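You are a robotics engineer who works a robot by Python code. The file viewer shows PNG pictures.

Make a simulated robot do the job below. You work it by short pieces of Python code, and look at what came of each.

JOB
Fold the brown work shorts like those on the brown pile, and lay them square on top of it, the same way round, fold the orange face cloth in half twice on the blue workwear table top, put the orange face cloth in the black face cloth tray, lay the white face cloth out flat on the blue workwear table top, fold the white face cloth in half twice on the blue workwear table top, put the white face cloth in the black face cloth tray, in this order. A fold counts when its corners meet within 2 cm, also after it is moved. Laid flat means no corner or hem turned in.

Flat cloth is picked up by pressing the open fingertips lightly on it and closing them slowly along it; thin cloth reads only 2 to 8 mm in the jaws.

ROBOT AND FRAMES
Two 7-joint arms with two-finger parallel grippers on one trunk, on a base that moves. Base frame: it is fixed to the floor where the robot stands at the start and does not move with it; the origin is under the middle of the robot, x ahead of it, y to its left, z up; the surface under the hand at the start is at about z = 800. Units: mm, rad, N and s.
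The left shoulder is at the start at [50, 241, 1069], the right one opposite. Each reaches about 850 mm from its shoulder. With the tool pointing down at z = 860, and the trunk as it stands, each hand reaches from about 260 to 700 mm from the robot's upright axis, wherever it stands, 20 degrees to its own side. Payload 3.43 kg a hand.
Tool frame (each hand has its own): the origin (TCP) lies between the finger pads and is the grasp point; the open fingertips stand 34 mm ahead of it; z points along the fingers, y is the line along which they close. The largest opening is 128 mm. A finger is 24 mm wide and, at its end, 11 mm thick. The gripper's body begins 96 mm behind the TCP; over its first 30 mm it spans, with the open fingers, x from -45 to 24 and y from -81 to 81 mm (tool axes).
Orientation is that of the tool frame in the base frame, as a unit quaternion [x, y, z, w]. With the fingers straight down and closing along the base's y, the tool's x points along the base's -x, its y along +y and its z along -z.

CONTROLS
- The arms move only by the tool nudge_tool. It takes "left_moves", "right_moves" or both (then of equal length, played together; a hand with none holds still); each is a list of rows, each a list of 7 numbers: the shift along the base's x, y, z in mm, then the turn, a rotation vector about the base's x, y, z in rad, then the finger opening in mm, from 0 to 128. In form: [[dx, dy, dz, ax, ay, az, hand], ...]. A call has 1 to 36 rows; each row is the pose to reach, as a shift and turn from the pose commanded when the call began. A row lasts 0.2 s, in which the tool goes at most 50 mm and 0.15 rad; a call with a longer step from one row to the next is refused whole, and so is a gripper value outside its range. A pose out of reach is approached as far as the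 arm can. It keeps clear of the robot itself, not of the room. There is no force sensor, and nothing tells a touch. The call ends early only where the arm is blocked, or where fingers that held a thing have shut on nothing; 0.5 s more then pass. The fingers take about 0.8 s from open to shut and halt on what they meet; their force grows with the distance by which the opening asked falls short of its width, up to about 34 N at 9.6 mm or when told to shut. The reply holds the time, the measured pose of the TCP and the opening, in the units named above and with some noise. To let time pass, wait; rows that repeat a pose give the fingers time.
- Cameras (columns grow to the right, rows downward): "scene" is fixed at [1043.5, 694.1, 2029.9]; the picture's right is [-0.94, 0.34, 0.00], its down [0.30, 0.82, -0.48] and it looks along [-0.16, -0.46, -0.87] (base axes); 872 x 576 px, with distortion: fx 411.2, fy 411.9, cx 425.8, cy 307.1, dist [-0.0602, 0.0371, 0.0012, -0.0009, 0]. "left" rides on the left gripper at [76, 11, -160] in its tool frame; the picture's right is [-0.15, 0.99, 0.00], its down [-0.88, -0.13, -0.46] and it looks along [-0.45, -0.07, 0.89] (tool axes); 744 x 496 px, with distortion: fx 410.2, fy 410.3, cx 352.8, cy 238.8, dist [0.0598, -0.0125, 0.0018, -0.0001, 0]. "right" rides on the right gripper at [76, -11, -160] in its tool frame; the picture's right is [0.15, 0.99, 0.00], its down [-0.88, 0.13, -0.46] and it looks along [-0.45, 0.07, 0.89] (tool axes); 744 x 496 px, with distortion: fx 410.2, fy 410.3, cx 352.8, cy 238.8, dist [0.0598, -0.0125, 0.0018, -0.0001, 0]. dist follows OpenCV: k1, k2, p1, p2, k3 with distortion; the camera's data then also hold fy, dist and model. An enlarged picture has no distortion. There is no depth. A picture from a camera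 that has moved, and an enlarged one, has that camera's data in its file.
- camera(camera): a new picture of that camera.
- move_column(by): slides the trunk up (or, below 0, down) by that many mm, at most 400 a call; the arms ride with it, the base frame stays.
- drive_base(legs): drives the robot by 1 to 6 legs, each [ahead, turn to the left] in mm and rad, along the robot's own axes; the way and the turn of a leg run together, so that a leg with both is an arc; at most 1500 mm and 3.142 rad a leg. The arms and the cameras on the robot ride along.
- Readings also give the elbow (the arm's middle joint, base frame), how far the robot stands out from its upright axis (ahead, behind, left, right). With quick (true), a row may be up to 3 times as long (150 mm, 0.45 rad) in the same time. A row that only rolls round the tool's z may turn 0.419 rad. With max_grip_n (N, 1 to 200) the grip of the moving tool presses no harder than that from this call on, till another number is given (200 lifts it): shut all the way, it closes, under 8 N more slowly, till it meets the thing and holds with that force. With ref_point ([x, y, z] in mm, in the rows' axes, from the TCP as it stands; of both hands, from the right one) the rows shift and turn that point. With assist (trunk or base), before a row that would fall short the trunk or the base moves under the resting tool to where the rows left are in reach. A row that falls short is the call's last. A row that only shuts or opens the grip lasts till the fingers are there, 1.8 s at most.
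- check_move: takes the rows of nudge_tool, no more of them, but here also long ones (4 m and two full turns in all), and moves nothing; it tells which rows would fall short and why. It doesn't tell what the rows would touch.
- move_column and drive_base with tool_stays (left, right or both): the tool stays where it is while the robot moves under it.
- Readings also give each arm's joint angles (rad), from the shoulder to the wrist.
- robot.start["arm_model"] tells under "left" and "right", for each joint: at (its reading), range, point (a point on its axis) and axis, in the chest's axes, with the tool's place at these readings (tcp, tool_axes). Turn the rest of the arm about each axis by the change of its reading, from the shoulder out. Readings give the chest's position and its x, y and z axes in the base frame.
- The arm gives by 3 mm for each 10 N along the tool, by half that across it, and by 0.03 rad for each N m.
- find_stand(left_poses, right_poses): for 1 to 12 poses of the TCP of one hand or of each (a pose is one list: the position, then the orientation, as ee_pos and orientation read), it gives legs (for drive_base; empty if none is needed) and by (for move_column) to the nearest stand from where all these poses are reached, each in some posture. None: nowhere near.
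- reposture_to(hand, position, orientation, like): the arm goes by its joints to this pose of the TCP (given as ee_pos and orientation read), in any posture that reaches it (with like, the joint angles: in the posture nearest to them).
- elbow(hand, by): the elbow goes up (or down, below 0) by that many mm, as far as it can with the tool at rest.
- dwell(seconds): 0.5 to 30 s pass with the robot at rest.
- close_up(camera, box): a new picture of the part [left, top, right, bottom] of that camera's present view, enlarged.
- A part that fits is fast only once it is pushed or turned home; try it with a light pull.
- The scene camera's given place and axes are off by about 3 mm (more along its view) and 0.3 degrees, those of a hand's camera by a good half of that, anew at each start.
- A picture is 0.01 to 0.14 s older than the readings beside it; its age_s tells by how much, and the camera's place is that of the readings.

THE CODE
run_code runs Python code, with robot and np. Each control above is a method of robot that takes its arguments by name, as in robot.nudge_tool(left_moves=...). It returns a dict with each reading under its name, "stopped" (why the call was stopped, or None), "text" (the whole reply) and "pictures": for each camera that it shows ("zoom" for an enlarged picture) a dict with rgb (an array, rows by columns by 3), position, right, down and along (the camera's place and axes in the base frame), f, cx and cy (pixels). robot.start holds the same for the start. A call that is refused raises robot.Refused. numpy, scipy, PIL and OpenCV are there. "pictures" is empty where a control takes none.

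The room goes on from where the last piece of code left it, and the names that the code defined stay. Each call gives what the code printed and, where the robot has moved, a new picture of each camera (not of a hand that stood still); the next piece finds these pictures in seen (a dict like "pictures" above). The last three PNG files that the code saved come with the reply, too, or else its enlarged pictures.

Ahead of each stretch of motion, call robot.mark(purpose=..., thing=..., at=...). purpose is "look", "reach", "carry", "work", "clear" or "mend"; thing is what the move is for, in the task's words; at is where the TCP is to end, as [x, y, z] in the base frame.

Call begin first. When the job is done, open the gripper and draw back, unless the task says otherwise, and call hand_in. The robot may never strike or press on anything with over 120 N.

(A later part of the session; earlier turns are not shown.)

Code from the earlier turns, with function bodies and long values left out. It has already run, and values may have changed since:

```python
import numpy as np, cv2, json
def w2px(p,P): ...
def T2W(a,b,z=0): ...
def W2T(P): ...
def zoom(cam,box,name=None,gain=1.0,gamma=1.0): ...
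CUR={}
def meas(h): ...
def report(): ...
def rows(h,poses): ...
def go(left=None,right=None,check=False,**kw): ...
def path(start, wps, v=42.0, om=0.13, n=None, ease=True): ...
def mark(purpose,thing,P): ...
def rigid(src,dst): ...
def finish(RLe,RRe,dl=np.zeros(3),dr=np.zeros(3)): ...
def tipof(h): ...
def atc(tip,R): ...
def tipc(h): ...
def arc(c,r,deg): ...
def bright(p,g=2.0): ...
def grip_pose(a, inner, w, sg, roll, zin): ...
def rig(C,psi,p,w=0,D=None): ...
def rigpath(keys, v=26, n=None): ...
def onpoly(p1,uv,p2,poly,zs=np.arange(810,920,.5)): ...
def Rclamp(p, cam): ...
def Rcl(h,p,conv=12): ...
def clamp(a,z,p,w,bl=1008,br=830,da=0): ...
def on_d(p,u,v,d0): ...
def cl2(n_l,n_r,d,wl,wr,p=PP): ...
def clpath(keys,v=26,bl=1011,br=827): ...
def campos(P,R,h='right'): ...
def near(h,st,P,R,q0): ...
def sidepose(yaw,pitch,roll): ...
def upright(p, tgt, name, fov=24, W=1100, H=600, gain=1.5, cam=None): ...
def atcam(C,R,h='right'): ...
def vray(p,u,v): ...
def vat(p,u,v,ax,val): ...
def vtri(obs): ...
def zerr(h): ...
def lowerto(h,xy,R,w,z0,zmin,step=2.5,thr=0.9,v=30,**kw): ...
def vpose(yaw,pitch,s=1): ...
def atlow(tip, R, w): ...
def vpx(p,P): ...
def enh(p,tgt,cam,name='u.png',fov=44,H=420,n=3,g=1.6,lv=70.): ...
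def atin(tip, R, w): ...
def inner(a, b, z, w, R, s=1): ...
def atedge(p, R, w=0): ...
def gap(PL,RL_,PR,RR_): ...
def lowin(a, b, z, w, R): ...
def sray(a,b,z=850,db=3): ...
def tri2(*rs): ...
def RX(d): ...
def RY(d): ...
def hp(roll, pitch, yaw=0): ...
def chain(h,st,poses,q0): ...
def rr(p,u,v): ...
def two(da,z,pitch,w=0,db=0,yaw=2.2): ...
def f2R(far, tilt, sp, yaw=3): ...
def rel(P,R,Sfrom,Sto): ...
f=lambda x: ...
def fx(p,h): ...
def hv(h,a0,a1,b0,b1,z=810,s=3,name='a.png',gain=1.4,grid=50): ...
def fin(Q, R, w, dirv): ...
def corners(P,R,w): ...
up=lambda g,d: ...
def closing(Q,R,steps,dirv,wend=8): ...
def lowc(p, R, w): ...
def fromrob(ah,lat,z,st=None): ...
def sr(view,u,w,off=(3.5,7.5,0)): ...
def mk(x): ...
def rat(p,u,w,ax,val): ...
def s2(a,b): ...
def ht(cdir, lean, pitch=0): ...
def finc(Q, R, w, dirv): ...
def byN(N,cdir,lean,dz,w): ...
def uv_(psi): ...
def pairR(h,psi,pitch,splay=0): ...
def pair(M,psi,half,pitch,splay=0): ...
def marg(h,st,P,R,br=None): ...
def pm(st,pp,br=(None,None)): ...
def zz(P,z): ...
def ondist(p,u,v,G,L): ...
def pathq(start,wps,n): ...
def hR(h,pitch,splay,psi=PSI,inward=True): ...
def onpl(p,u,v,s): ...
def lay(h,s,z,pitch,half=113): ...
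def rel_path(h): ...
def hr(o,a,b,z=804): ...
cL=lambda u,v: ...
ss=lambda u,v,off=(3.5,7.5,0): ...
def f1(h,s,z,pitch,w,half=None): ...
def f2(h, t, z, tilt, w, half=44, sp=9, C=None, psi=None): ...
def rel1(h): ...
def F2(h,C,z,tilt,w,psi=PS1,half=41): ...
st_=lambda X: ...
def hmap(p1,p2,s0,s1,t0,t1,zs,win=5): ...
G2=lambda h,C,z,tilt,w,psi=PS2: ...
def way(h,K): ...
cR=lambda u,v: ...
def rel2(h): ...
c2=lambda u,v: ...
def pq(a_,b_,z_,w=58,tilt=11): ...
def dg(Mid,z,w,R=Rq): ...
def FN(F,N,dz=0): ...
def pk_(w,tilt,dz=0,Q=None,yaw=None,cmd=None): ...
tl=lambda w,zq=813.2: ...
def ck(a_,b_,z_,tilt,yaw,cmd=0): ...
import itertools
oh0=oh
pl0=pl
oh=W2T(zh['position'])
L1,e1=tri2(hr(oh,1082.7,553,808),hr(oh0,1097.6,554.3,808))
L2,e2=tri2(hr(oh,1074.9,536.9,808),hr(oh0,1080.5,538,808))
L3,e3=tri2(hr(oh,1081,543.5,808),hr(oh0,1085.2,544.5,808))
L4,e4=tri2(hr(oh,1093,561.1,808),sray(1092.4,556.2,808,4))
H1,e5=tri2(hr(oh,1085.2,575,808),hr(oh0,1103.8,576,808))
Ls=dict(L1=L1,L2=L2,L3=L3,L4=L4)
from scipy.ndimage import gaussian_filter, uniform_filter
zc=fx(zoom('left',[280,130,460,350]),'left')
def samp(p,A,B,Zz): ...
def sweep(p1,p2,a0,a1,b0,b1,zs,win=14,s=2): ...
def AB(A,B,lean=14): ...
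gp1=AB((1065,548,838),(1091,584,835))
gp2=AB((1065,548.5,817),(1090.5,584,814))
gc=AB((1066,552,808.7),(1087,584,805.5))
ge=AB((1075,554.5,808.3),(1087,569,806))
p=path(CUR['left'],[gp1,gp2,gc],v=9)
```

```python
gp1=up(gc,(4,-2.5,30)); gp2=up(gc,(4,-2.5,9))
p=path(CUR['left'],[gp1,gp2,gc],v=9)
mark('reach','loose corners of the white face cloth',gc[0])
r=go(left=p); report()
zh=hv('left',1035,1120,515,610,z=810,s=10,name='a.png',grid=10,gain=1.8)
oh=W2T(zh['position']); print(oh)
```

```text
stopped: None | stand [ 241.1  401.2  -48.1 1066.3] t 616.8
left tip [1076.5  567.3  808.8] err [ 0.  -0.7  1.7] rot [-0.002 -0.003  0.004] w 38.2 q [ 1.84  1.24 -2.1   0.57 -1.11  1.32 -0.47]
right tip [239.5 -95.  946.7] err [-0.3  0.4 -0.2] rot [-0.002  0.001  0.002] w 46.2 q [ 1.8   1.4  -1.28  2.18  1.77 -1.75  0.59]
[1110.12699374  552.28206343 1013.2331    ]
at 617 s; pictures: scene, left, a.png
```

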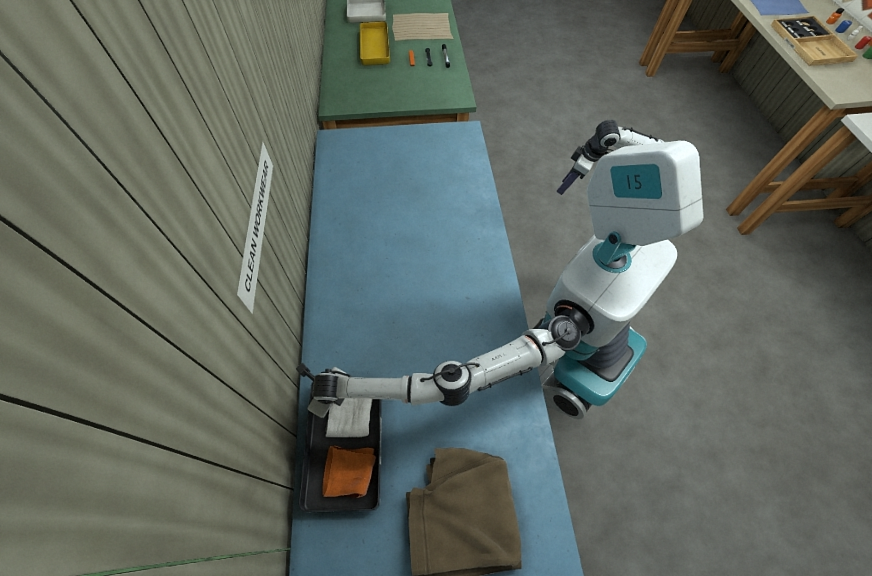

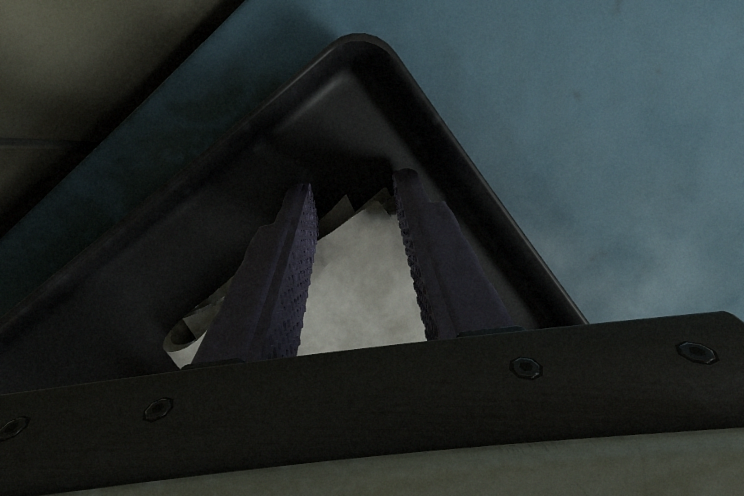

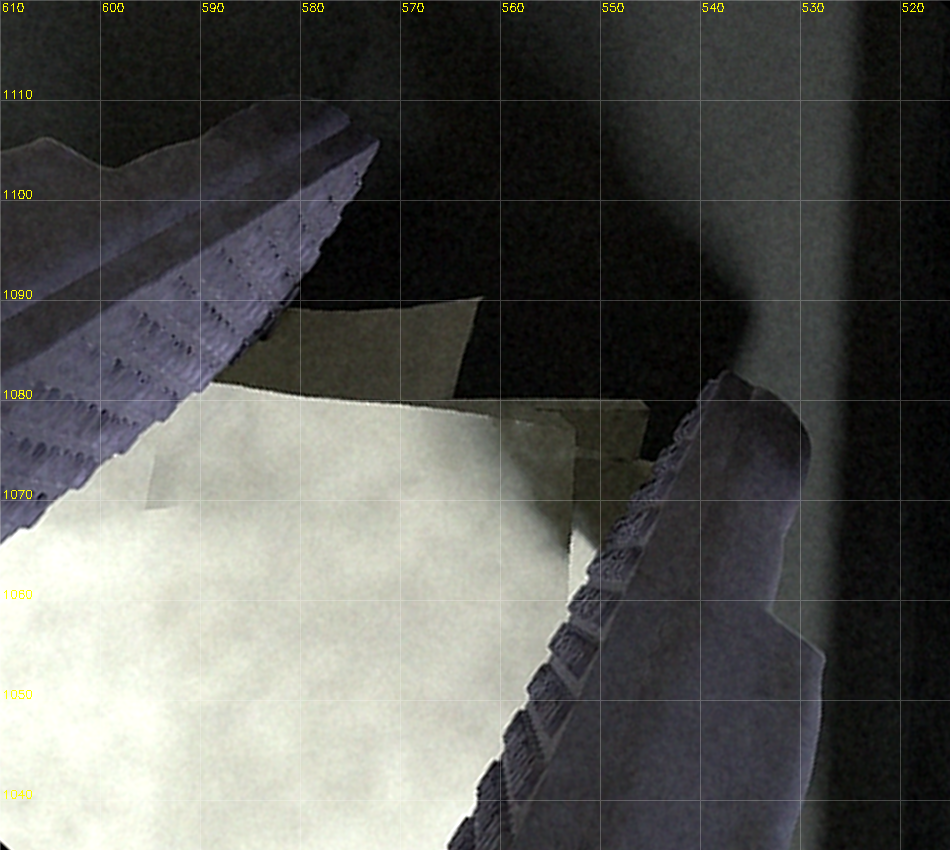

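```python
z1=zoom('left',[285,175,409,258],'z1.png',gain=2.5,gamma=.7)
z2=zoom('left',[150,240,330,370],'z2.png',gain=2.2,gamma=.7)
P,R=meas('left'); print(corners(P,R,38.2).round(1))
```

```text
[[1087.   583.2  807.2]
 [1106.8  570.9  813.1]
 [1093.   592.4  806.3]
 [1112.8  580.1  812.2]
 [1066.3  551.3  810.4]
 [1086.   539.   816.3]
 [1060.3  542.1  811.3]
 [1080.1  529.8  817.2]]
at 617 s; pictures: z1.png, z2.png
```

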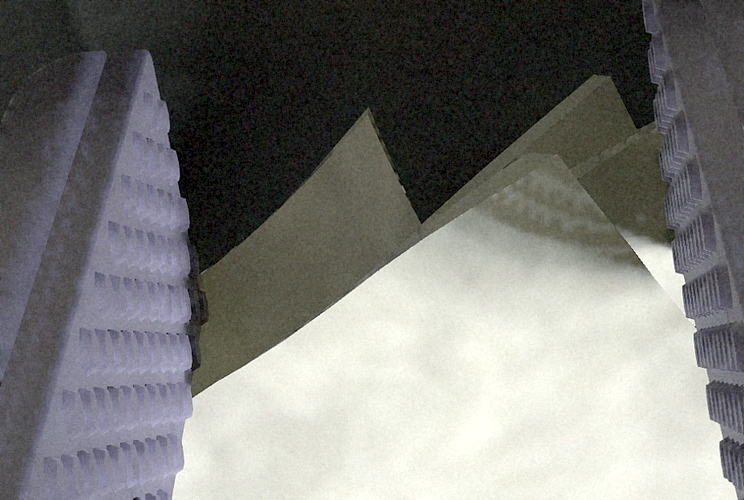

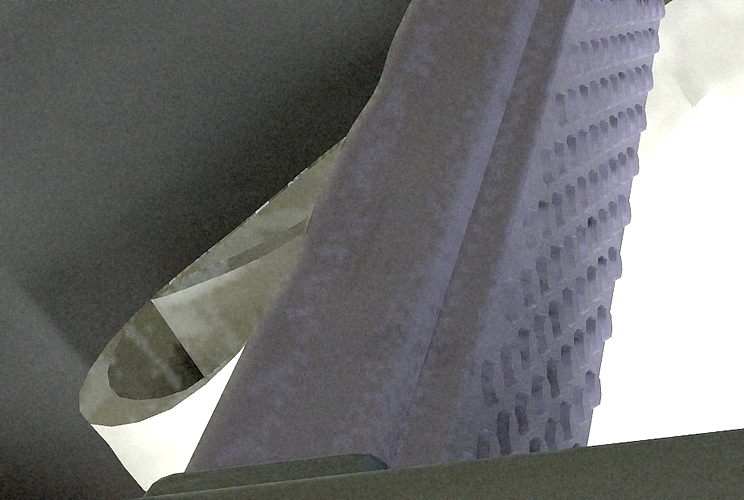

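```python
g1=AB((1065.5,552,809),(1084,584,804.5),15)
ge=AB((1072,554.5,807.8),(1084,569,805.5),15)
print(g1[2],ge[2]); print(corners(*g1).round(1)); print(corners(*ge).round(1))
g1=(g1[0],g1[1],38.2)
p=[g1]+path(g1,[ge],n=6,ease=False)+[ge]
print([round(g[2],1) for g in p])
t=robot.check_move(left_moves=rows('left',p))['text']; print(t[:400])
if 'every row' in t:
    mark('work','loose corners of the white face cloth',ge[0])
    r=go(left=p); report()
    zh=hv('left',1035,1120,515,610,z=810,s=10,name='a.png',grid=10,gain=2.2)
    oh=W2T(zh['position']); print(oh)
    z1=zoom('left',[285,165,409,248],'z1.png',gain=2.5,gamma=.7)
```

```text
37.23573552382174 18.96154002184421
[[1084.   584.   804.5]
 [1104.4  573.   810.7]
 [1089.5  593.5  803.2]
 [1109.9  582.5  809.3]
 [1065.5  552.   809. ]
 [1085.9  541.   815.2]
 [1060.   542.5  810.3]
 [1080.5  531.6  816.5]]
[[1084.   569.   805.5]
 [1102.3  554.8  811.7]
 [1091.   577.4  804.2]
 [1109.3  563.2  810.3]
 [1072.   554.5  807.8]
 [1090.3  540.3  814. ]
 [1065.   546.1  809.1]
 [1083.4  531.9  815.3]]
[38.2, 35.0, 31.8, 28.6, 25.4, 22.2, 19.0, np.float64(19.0)]
every row is in reach
stopped: None | stand [ 241.1  401.2  -48.1 1066.3] t 618.4
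left tip [1077.3  563.1  808.8] err [-0.7  1.3  2.2] rot [-0.004 -0.001  0.002] w 19.1 q [ 1.73  1.16 -2.04  0.35 -0.98  1.39 -0.7 ]
right tip [239.5 -95.  946.8] err [-0.3  0.4 -0.1] rot [-0.002 -0.001  0.002] w 46.2 q [ 1.8   1.4  -1.28  2.18  1.77 -1.75  0.59]
[1111.40134177  553.22181006 1013.31935   ]
at 618 s; pictures: scene, left, a.png, z1.png
```

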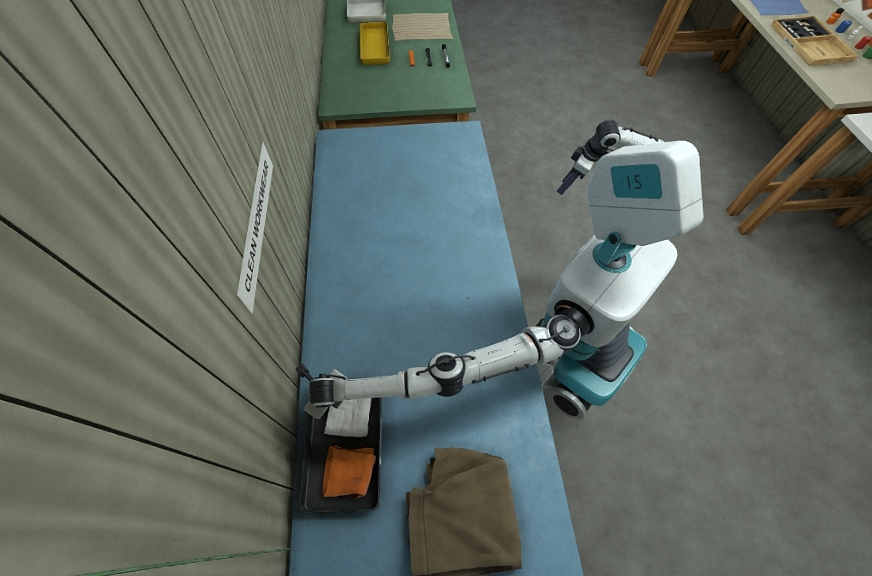

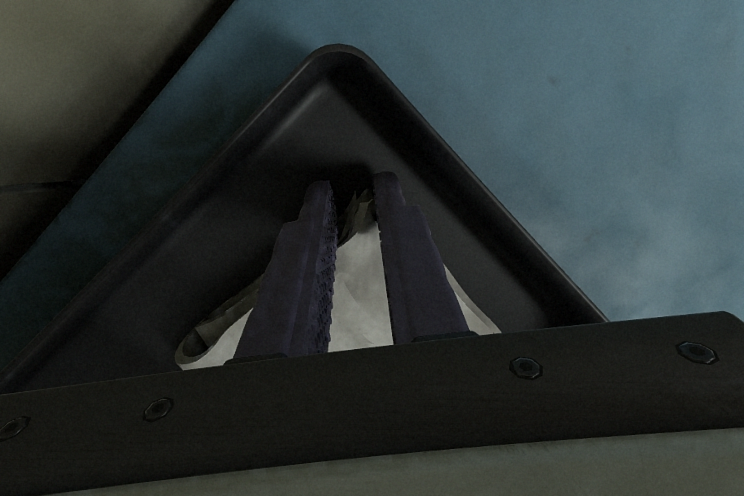

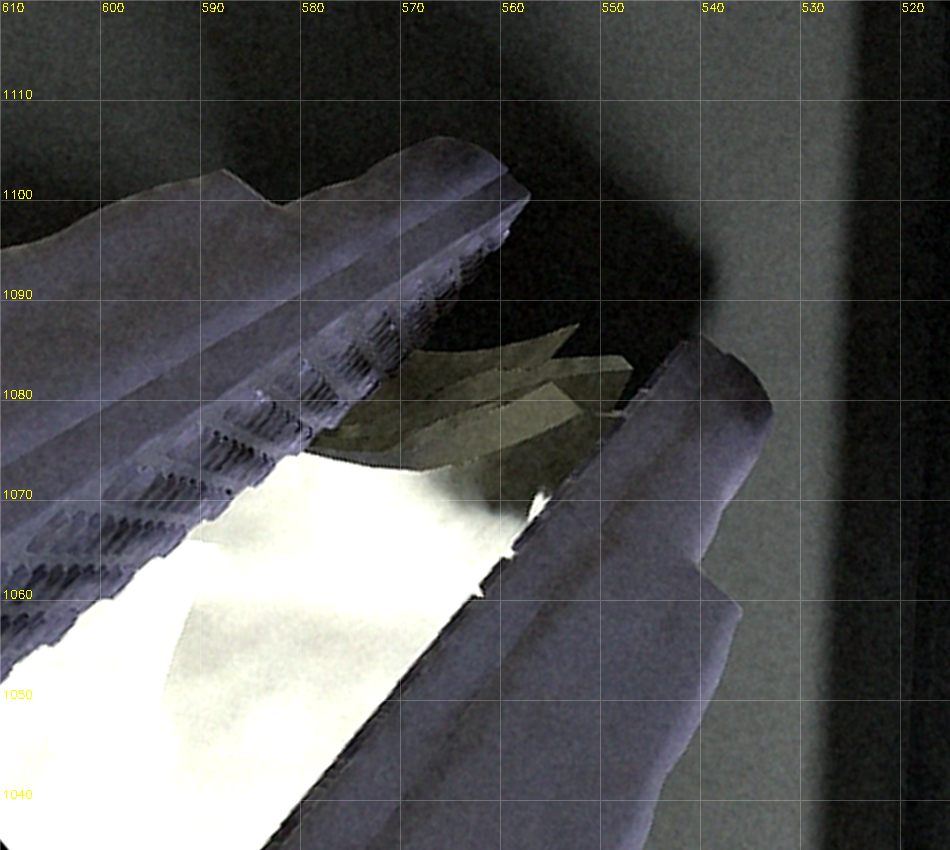

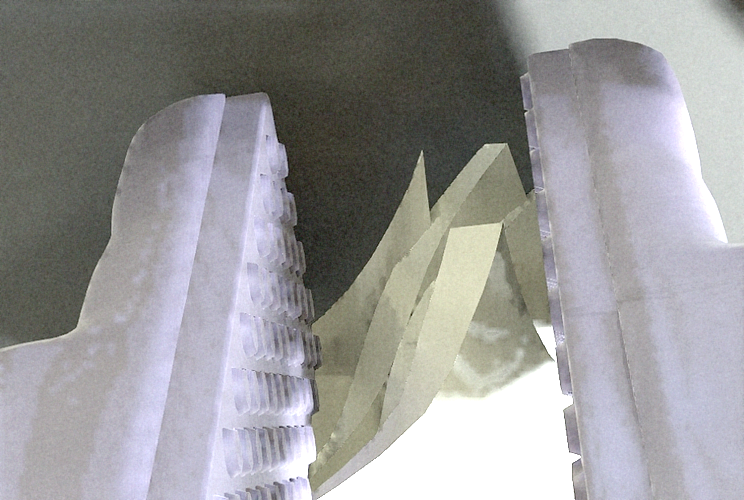

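```python
od=np.array([.77,-.64,0])
def sh(A,B,o,dz,lean,ow=0):
    A=np.array(A,float);B=np.array(B,float); y=(A-B)/np.linalg.norm(A-B); d=od*o+[0,0,dz]
    return AB(A+d+y*ow/2,B+d-y*ow/2,lean)
A0=(1072,554.5,807.8);B0=(1084,569,805.5)
hov=AB((1052,554,860),(1084,592,860),14)
p=[sh(A0,B0,1,5,15.5),sh(A0,B0,6,10,17),sh(A0,B0,11,17,19,5),sh(A0,B0,12,29,19,12),sh(A0,B0,6,44,17.5,21),sh(A0,B0,-6,52,15,27),hov]
for g in p: c=corners(*g); print(c[:,1].min().round(1),c[:,0].max().round(1),c[:,2].min().round(1),round(g[2],1),end=' | ')
t=robot.check_move(left_moves=rows('left',p))['text']; print(t[:400])
if 'every row' in t:
    mark('clear','white face cloth',hov[0])
    r=go(left=p); report()
    zh=hv('left',1035,1120,515,610,z=810,s=10,name='a.png',grid=10,gain=1.6)
    oh=W2T(zh['position']); print(oh)
    z1=zoom('left',[280,110,440,217],'z1.png',gain=1.8,gamma=.8)
```

```text
531.3 1110.0 809.2 19.0 | 528.3 1113.8 814.2 19.0 | 523.4 1119.1 820.9 24.0 | 520.1 1122.1 832.4 31.0 | 520.3 1120.4 846.9 40.0 | 525.4 1113.2 854.5 46.0 | 530.6 1108.9 860.0 49.7 | every row is in reach
stopped: None | stand [ 241.1  401.1  -48.1 1066.3] t 620.4
left tip [1068.3  573.7  859.6] err [ 0.3  0.7 -0.4] rot [ 0.001 -0.     0.   ] w 50.2 q [ 2.09  1.31 -2.13  0.75 -1.34  1.41 -0.47]
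right tip [239.9 -94.8 946.9] err [ 0.2  0.6 -0. ] rot [-0.002  0.001  0.002] w 46.2 q [ 1.8   1.4  -1.28  2.18  1.77 -1.75  0.59]
[1089.28216972  541.08100932 1063.6507    ]
at 620 s; pictures: scene, left, a.png, z1.png
```

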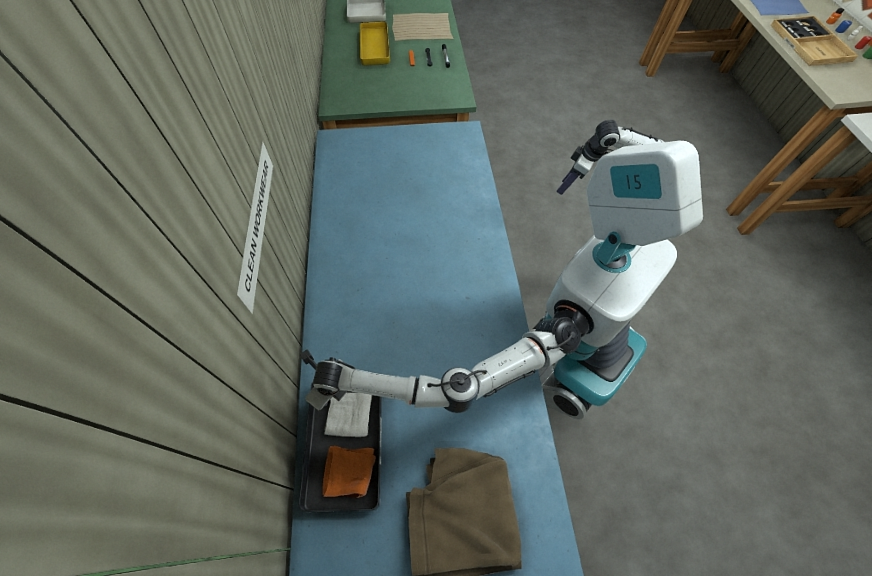

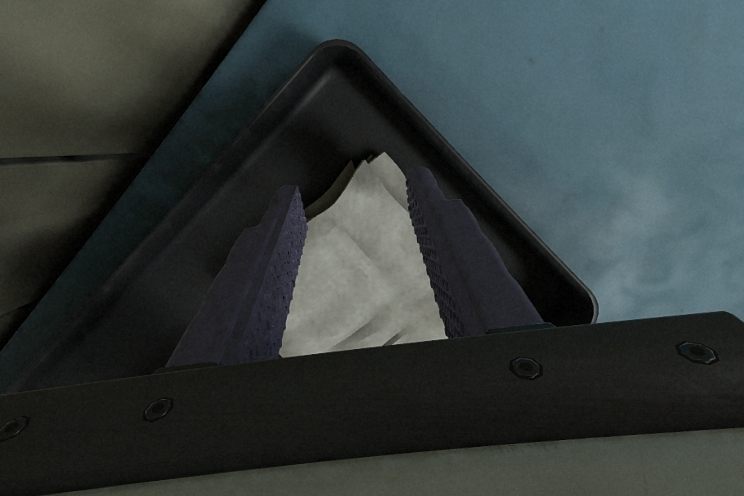

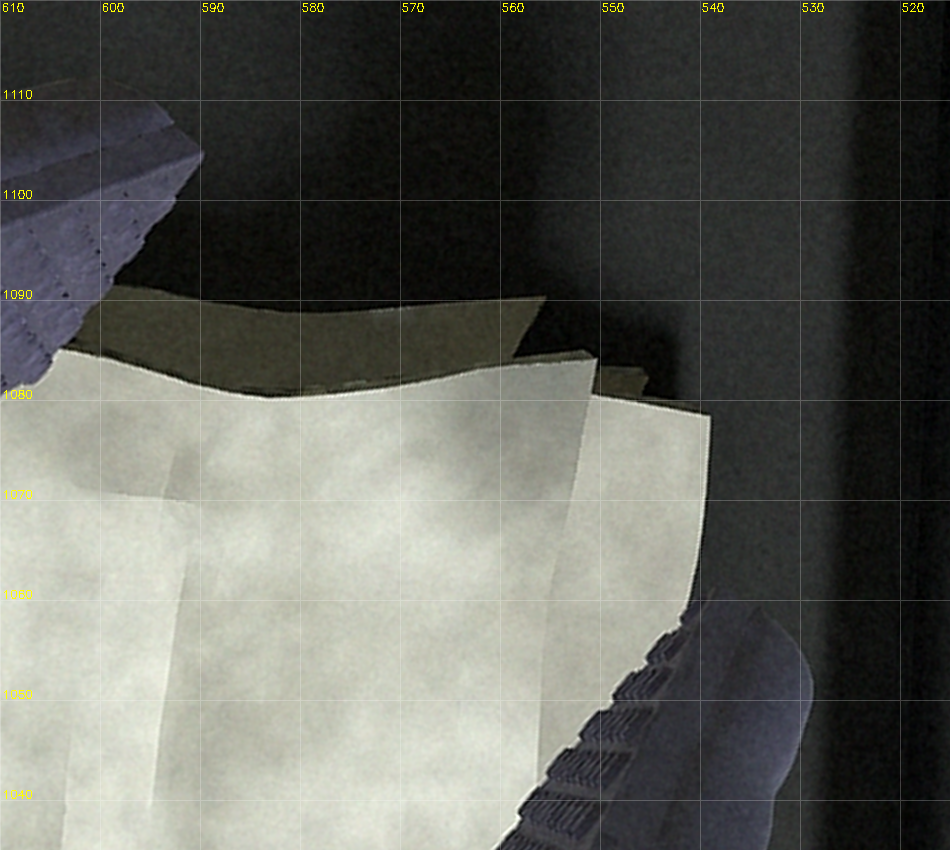

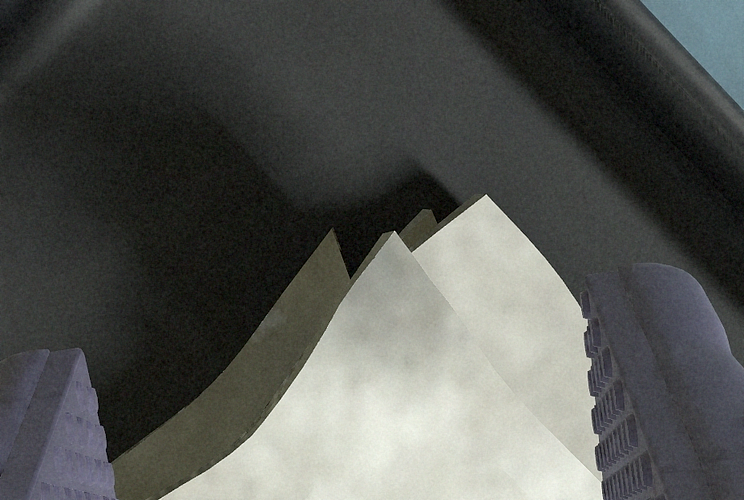

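```python
zh1=zh; oh1=oh; zc1=fx(zoom('left',[270,135,470,350]),'left')
def BB(A,B,lean): return AB(A,B,lean)
gs=AB((1057,544.5,805.5),(1061,667,809),6)
print(gs[1].round(3),gs[2]); print(corners(*gs).round(1))
hov=(gs[0]+np.array([-3,0,55]),gs[1],gs[2])
p=path(CUR['left'],[hov],v=25)
t=robot.check_move(left_moves=rows('left',p+[gs]))['text']; print(len(p),t[:400])
print(hov[0]+hov[1]@np.array([76,11,-160]))
if 'every row' in t:
    mark('reach','second fold of the white face cloth',gs[0])
    r=go(left=p); report()
    zh=hv('left',1010,1120,515,700,z=810,s=6,name='a.png',grid=10,gain=1.6)
    oh=W2T(zh['position']); print(oh)
    zh2=hv('left',1050,1110,525,590,z=810,s=14,name='b.png',grid=10,gain=1.6)
```

```text
[[ 0.994 -0.033  0.105]
 [-0.035 -0.999  0.025]
 [ 0.104 -0.029 -0.994]] 122.61525190611485
[[1061.   667.   809. ]
 [1084.9  666.1  811.5]
 [1061.4  678.   809.3]
 [1085.2  677.1  811.8]
 [1057.   544.5  805.5]
 [1080.9  543.6  808. ]
 [1056.6  533.5  805.2]
 [1080.5  532.7  807.7]]
7 every row is in reach
[1122.65643758  586.79913137 1063.98939602]
stopped: None | stand [ 241.1  401.2  -48.1 1066.3] t 622.2
left tip [1055.8  606.2  862. ] err [-0.2  0.5 -0.2] rot [-0.005 -0.001  0.004] w 122.4 q [ 2.05  1.23 -2.15  0.61 -1.41  1.52  0.15]
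right tip [240.  -95.  946.8] err [ 0.2  0.4 -0.1] rot [-0.002  0.001  0.002] w 46.2 q [ 1.8   1.4  -1.28  2.18  1.77 -1.75  0.59]
[1120.00894154  588.5543996  1058.7784    ]
at 622 s; pictures: scene, left, a.png, b.png
```

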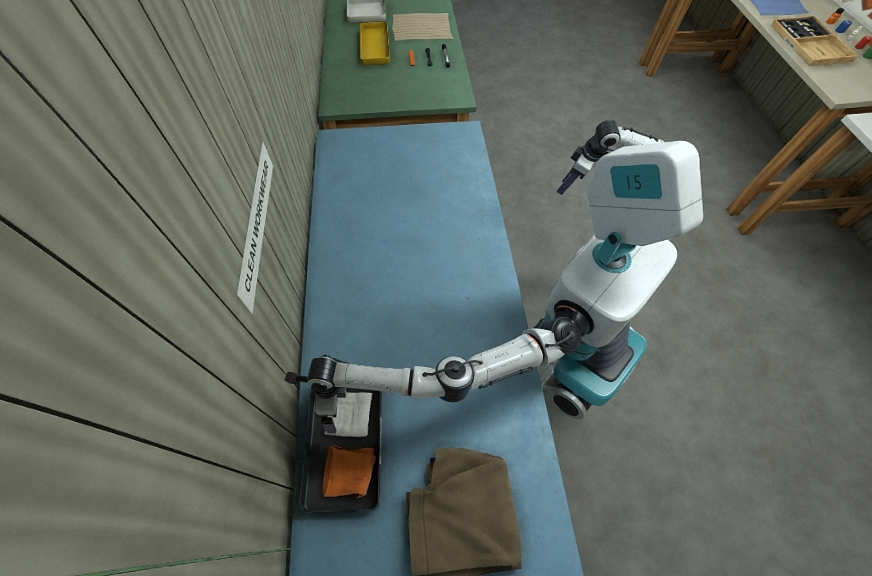

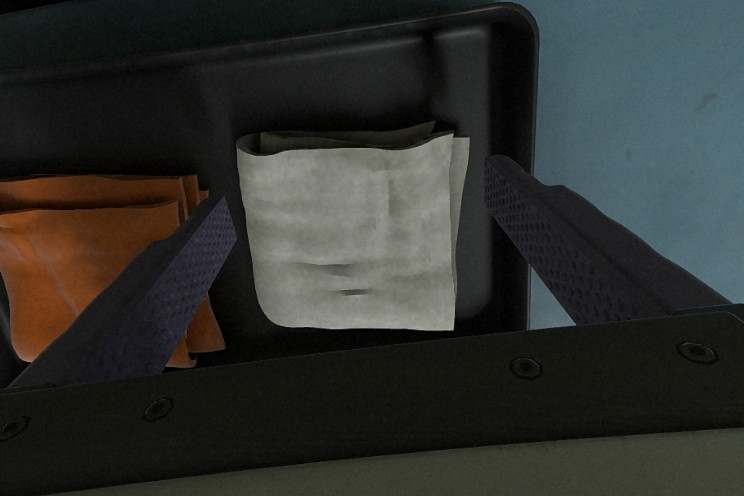

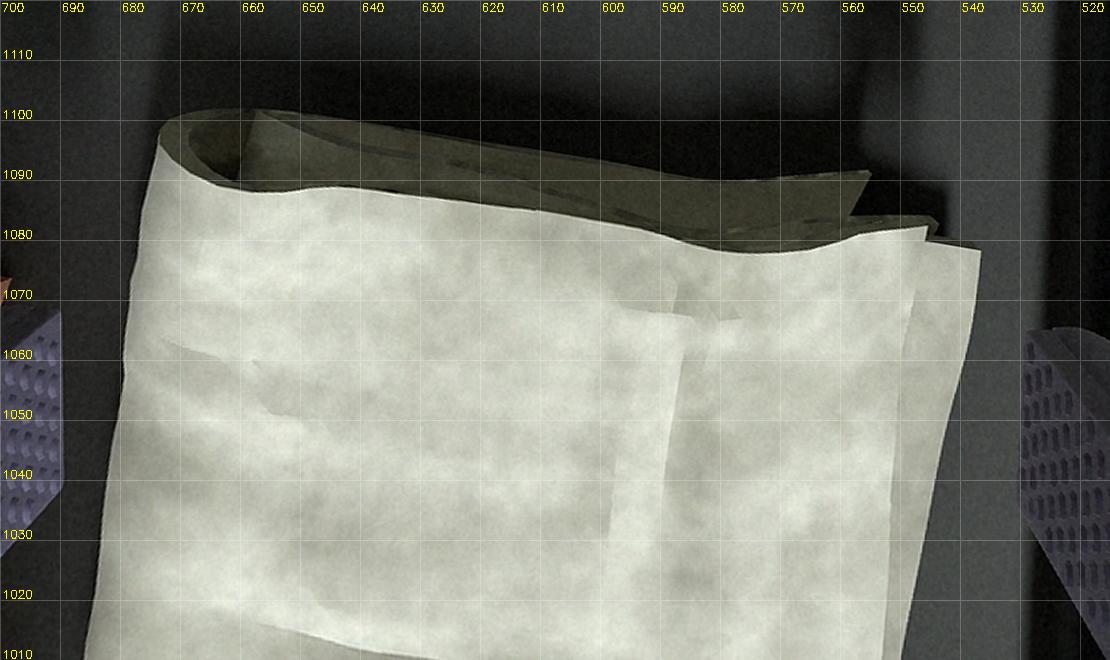

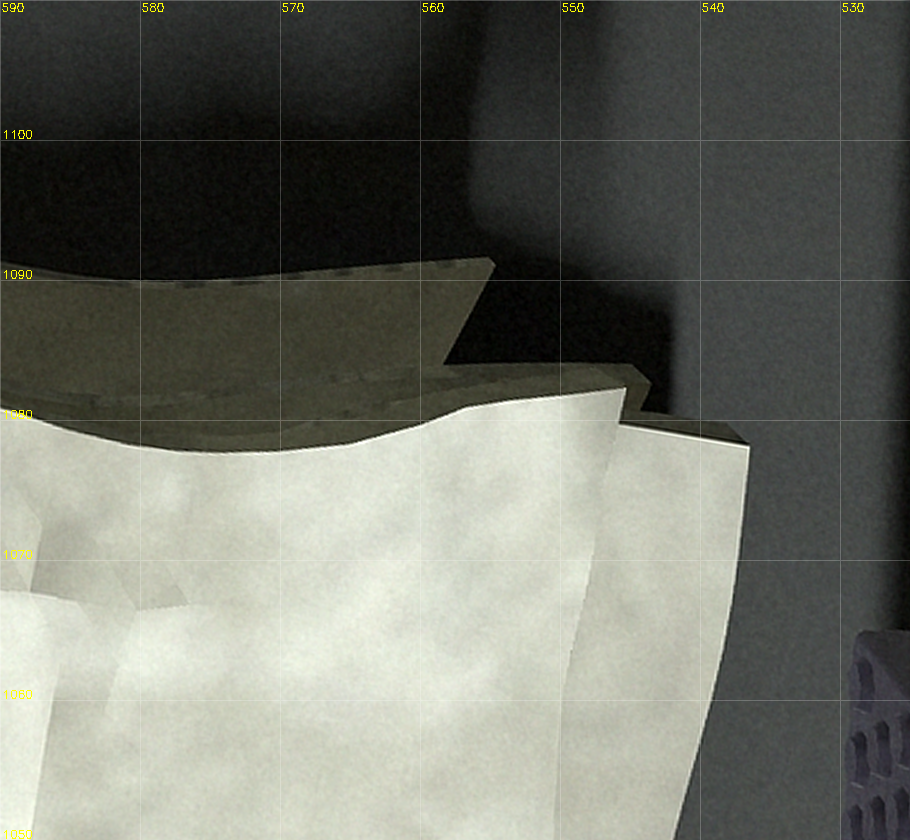

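```python
L1,e1=tri2(hr(oh,1082.3,545.3,810),hr(oh1,1084.1,550.4,810))
L2,e2=tri2(hr(oh,1078.1,536.5,810),hr(oh1,1078.4,539,810))
L3,e3=tri2(hr(oh,1082.6,543.6,810),hr(oh1,1082.2,545.1,810))
L4,e4=tri2(hr(oh,1091.1,554.7,810),hr(oh1,1090.3,555.4,810))
print(L1,e1,L2,e2,L3,e3,L4,e4)
zc2=fx(zoom('left',[225,110,485,340]),'left')
A,B,Hh,Q=sweep(zc1,zc2,990,1090,535,650,np.arange(802,845,1.),win=12)
print('      ',' '.join('%7d'%b for b in B[0,::16]))
for i in range(0,A.shape[0],16): print('%6d'%A[i,0],' '.join(('%4d/%2d'%(Hh[i,j],Q[i,j]*100) if Q[i,j]>.55 else '      -') for j in range(0,A.shape[1],16)))
sc=robot.camera(camera='scene')['pictures']['scene']
print([rat(sc,285,378,2,z) for z in (1050,1075,1100)])
z1=zoom('left',[228,110,352,193],'z1.png',gain=2.5,gamma=.7)
z2=zoom('left',[352,105,476,188],'z2.png',gain=2.5,gamma=.7)
```

```text
[1085.   549.3  831.3] [0.6, 0.6] [1079.3  538.8  819.6] [0.5, 0.5] [1082.8  544.7  814.6] [0.6, 0.6] [1090.7  555.1  810.8] [0.5, 0.5]
           650     642     634     626     618     610     602     594     586     578     570     562     554     546     538
  1090  837/65       -       -       -       -       -       -  817/84  802/78  806/65  805/57       -  813/67  812/59  811/80
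  1082       -       -       -       -       -       -  811/57  819/90  821/80  829/73  832/80  831/74  823/69  813/62  811/81
  1074  828/60       -       -       -       -       -  837/71  830/80  829/72  829/78  833/87  835/73       -  820/79  820/92
  1066  802/59       -       -       -       -  830/56  834/79  834/82  835/79  834/71  832/80  830/81       -  819/77  819/96
  1058  802/71       -       -       -       -  833/59  835/66  835/80  835/90  836/75  837/71  834/75  835/71  828/65  819/89
  1050  831/77  832/69  828/77  828/71  832/56  833/59  835/77  836/89  835/96  837/88  837/77  834/82       -       -  826/75
  1042  807/78  833/85  831/79  829/75  832/70  829/80  833/84  835/91  835/89  836/86  834/58       -       -       -  826/66
  1034  836/87  833/86  833/85  830/79  830/79  829/75  831/85  831/88  832/85  836/78       -       -       -  839/62  841/55
  1026  823/65  824/63  829/74  831/78  830/81  830/85  831/90  831/80  829/77  833/69       -       -       -  844/62  844/70
  1018  812/60  816/61  822/83  822/91  826/86  827/87  825/92  825/82  832/67  821/69       -       -       -       -       -
  1010       -       -  817/77  821/95  824/88  829/89  826/85  820/84  830/66  808/59  812/68       -       -       -       -
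  1002       -       -  812/76  819/89  823/88  826/87  829/68  814/72       -       -       -       -       -       -       -
   994       -       -  804/79  812/75  815/74  821/85  835/75  805/73       -       -       -       -       -       -       -
[array([1150.6,  571.2, 1050. ]), array([1142.4,  580.6, 1075. ]), array([1134.2,  590.1, 1100. ])]
at 622 s; pictures: z1.png, z2.png
```

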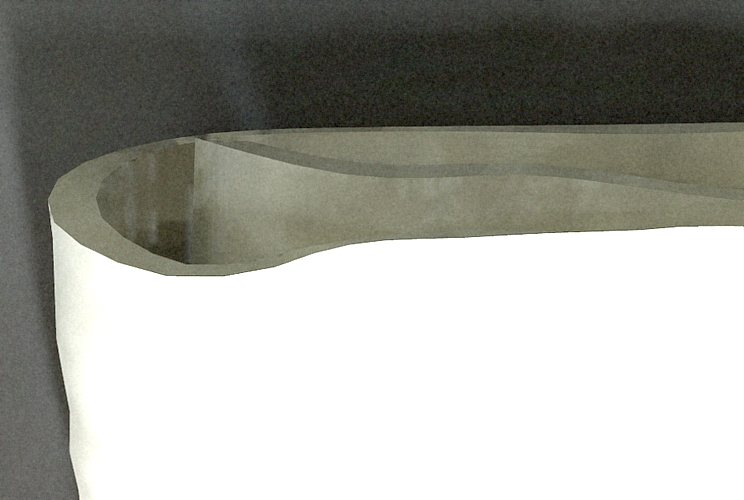

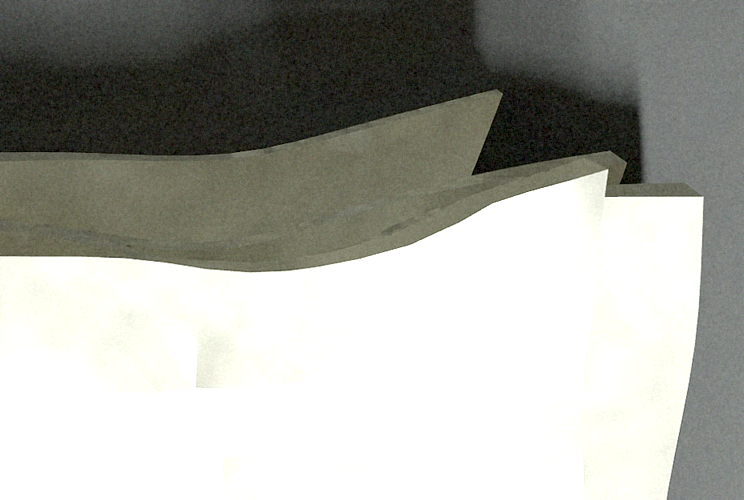

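```python
zh3=zh2; oh3=oh
gs=AB((1056,546.5,805.5),(1062,669,808.5),6.5)
ge=AB((1059.5,552.5,805.8),(1059.5,664,808.5),6.5)
print(gs[2],ge[2])
gs=(gs[0],gs[1],CUR['left'][2])
p=path(CUR['left'],[up(gs,(0,0,28)),gs],v=9)
t=robot.check_move(left_moves=rows('left',p+[ge]))['text']; print(len(p),t[:400])
if 'every row' in t:
    mark('work','second fold of the white face cloth',gs[0])
    r=go(left=p); report()
    zh=hv('left',1010,1120,515,700,z=810,s=6,name='a.png',grid=10,gain=1.6)
    oh=W2T(zh['position']); print(oh)
```

```text
122.6835359777342 111.53268579210312
8 every row is in reach
stopped: None | stand [ 241.1  401.2  -48.1 1066.4] t 624.0
left tip [1058.7  608.7  809.7] err [-0.3  1.   2.7] rot [-0.    -0.004  0.002] w 122.4 q [ 1.9   1.25 -2.14  0.64 -1.35  1.4   0.14]
right tip [239.2 -95.  946.9] err [-0.5  0.4 -0. ] rot [-0.    -0.001  0.002] w 46.2 q [ 1.8   1.4  -1.28  2.18  1.77 -1.75  0.59]
[1120.50625366  590.05287269 1006.95915   ]
at 624 s; pictures: scene, left, a.png
```

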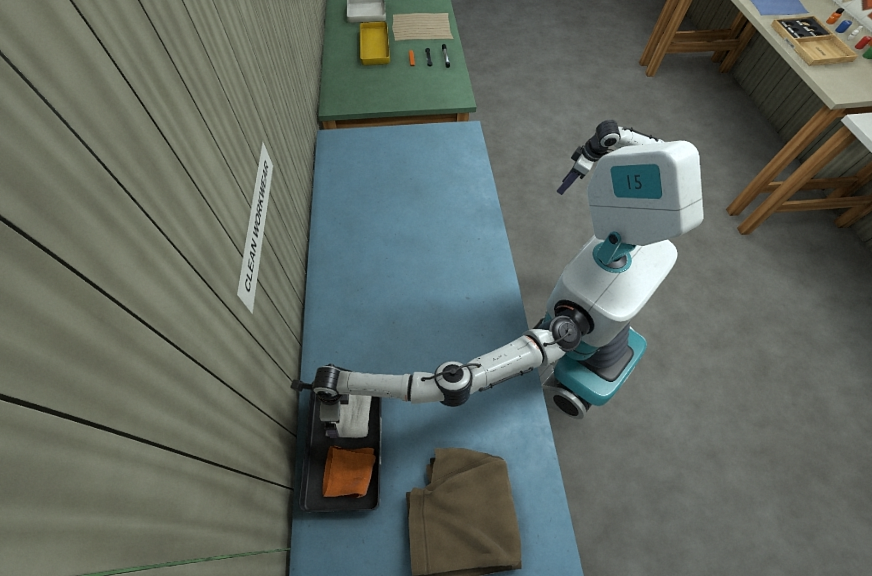

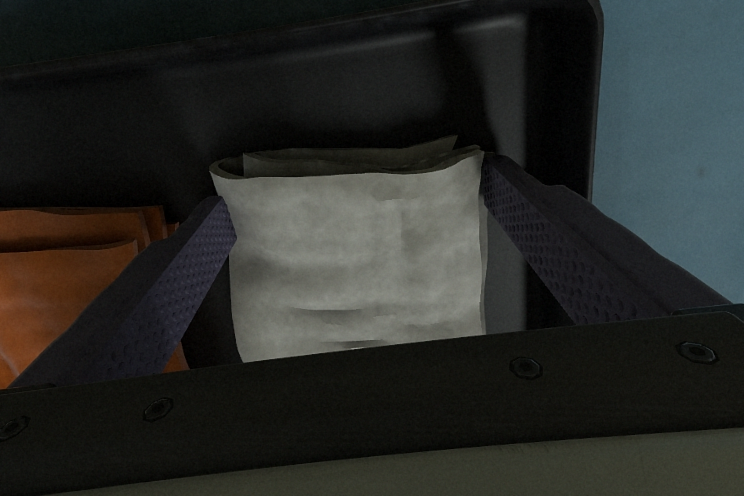

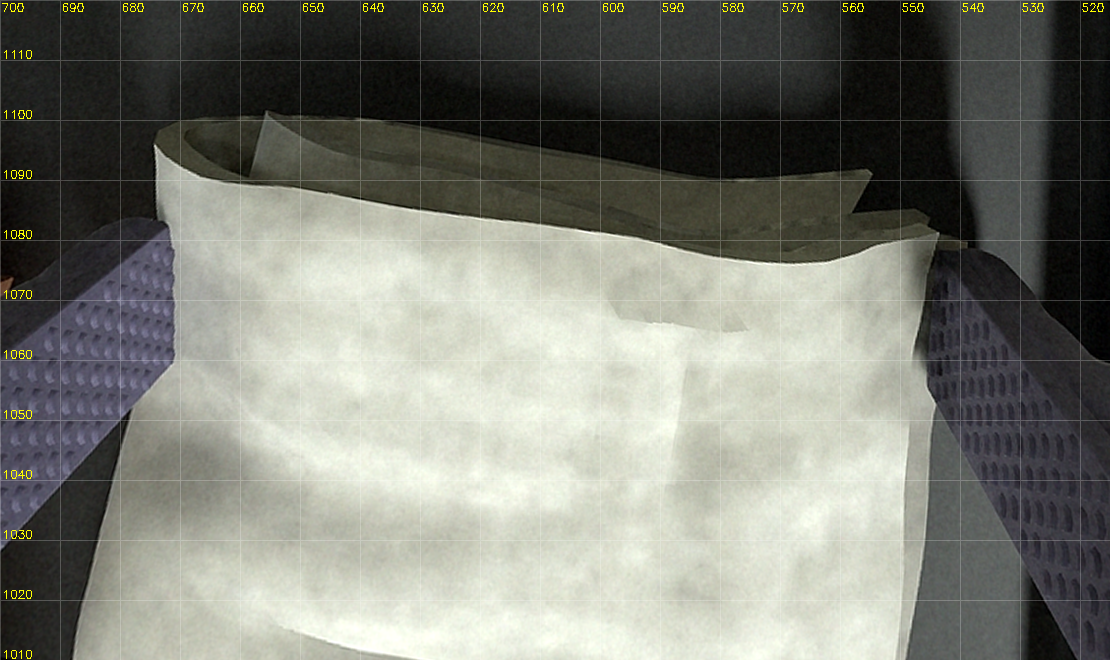

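```python
ge=AB((1060,552.5,806.6),(1059.5,663,809.3),6.5)
p=path(gs,[ge],n=4,ease=False)+[ge]
print([round(g[2],1) for g in p])
mark('work','loose corners of the white face cloth',ge[0])
r=go(left=p); report()
zh=hv('left',1010,1120,515,700,z=810,s=6,name='a.png',grid=10,gain=1.6)
oh=W2T(zh['position']); print(oh)
zh2=hv('left',1050,1110,525,590,z=810,s=14,name='b.png',grid=10,gain=2.2)
```

```text
[119.6, 116.6, 113.6, 110.5, np.float64(110.5)]
stopped: None | stand [ 241.1  401.2  -48.1 1066.3] t 625.1
left tip [1059.4  607.9  809.7] err [-0.4  0.1  1.7] rot [-0.001 -0.005 -0.003] w 110.9 q [ 1.9   1.25 -2.14  0.64 -1.35  1.4   0.19]
right tip [239.5 -95.  946.7] err [-0.3  0.4 -0.2] rot [-0.002  0.001  0.002] w 46.2 q [ 1.8   1.4  -1.28  2.18  1.77 -1.75  0.59]
[1121.73910266  592.26198103 1007.1553    ]
at 625 s; pictures: scene, left, a.png, b.png
```

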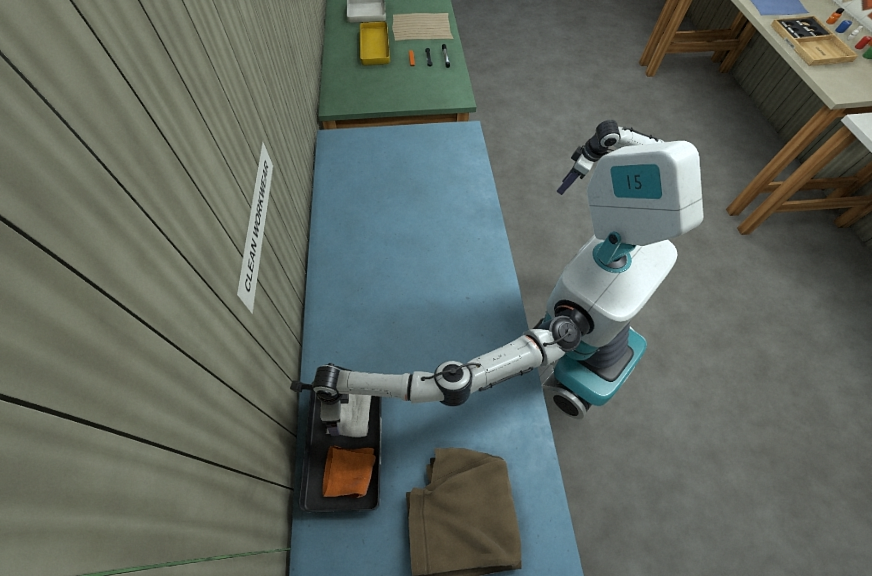

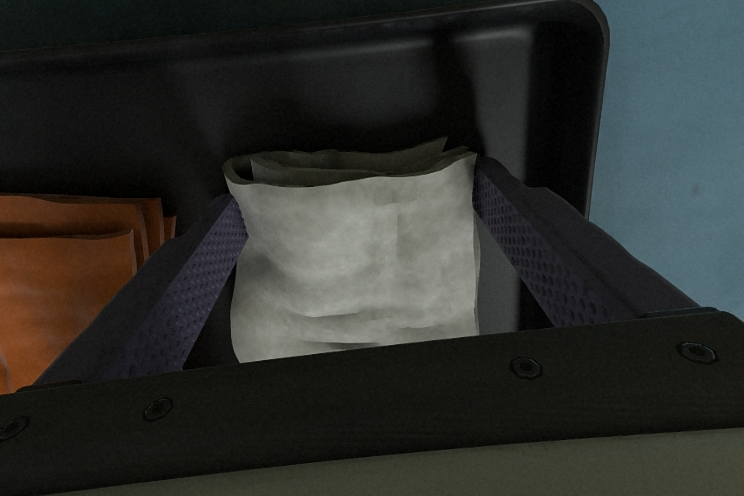

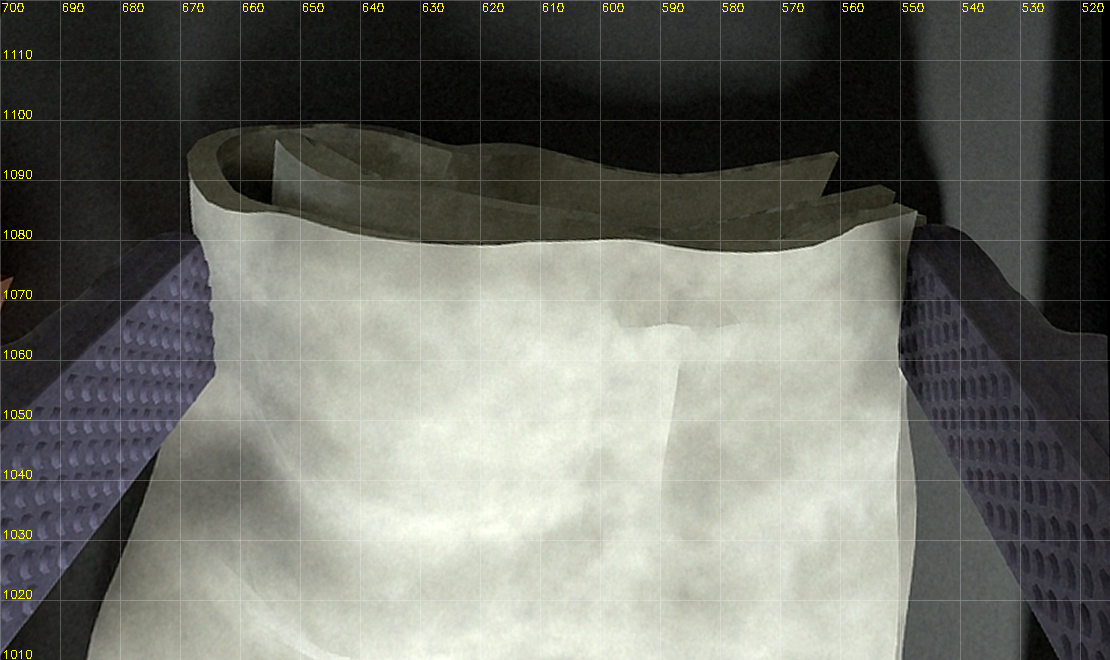

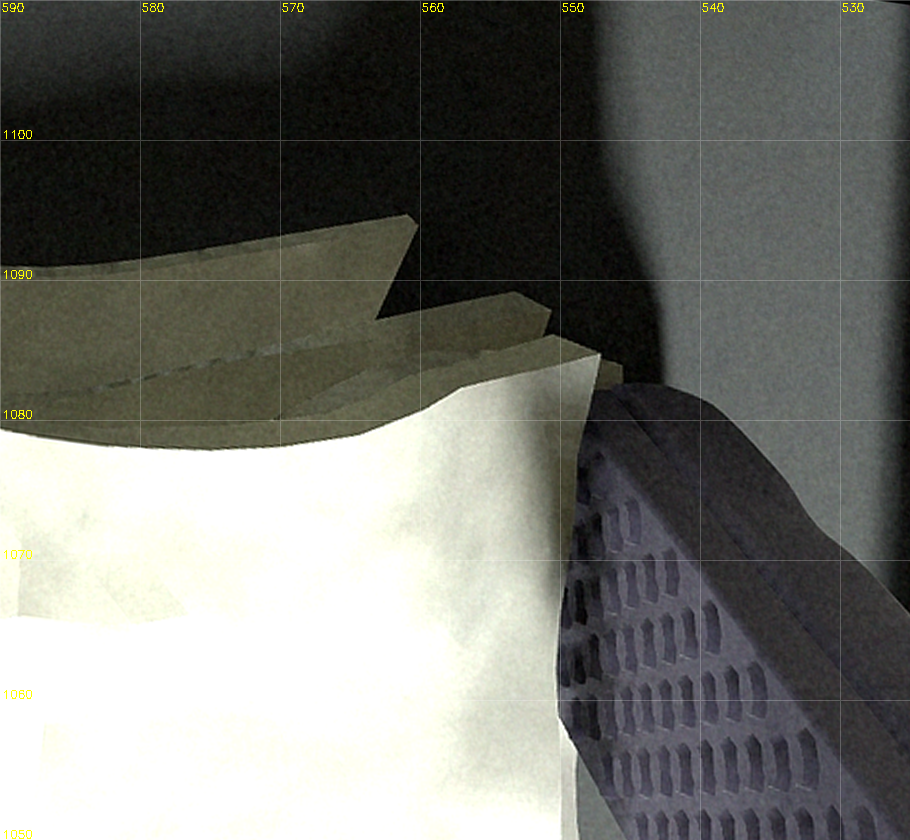

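```python
g2=AB((1060,552.5,806.6),(1060.5,673,809.3),6.5)
g3=AB((1060,551,813),(1060.5,675,816),6.5)
g4=AB((1060,547,830),(1060.5,674.5,833),6.5)
g5=AB((1057,547,855),(1058,672,858),7)
p=path(ge,[g2],n=3,ease=False)+[g2,g3,g4,g5]
print([round(g[2],1) for g in p])
mark('clear','white face cloth',g5[0])
r=go(left=p); report()
zh=hv('left',1010,1120,515,700,z=810,s=6,name='a.png',grid=10,gain=1.6)
oh=W2T(zh['position']); print(oh)
zh2=hv('left',1050,1110,525,590,z=810,s=14,name='b.png',grid=10,gain=1.8)
zc2=fx(zoom('left',[225,110,485,340]),'left'); oh2=oh
```

```text
[113.9, 117.2, 120.5, np.float64(120.5), np.float64(124.0), np.float64(127.5), np.float64(125.0)]
stopped: None | stand [ 241.1  401.2  -48.1 1066.3] t 627.1
left tip [1057.6  610.7  856.5] err [0.1 1.2 0. ] rot [ 0.     0.002 -0.   ] w 124.9 q [ 2.03  1.25 -2.12  0.64 -1.44  1.51  0.18]
right tip [239.9 -94.8 946.9] err [ 0.2  0.6 -0. ] rot [-0.002  0.001  0.002] w 46.2 q [ 1.81  1.4  -1.28  2.18  1.77 -1.75  0.59]
[1119.21988699  594.39928697 1054.152     ]
at 627 s; pictures: scene, left, a.png, b.png
```

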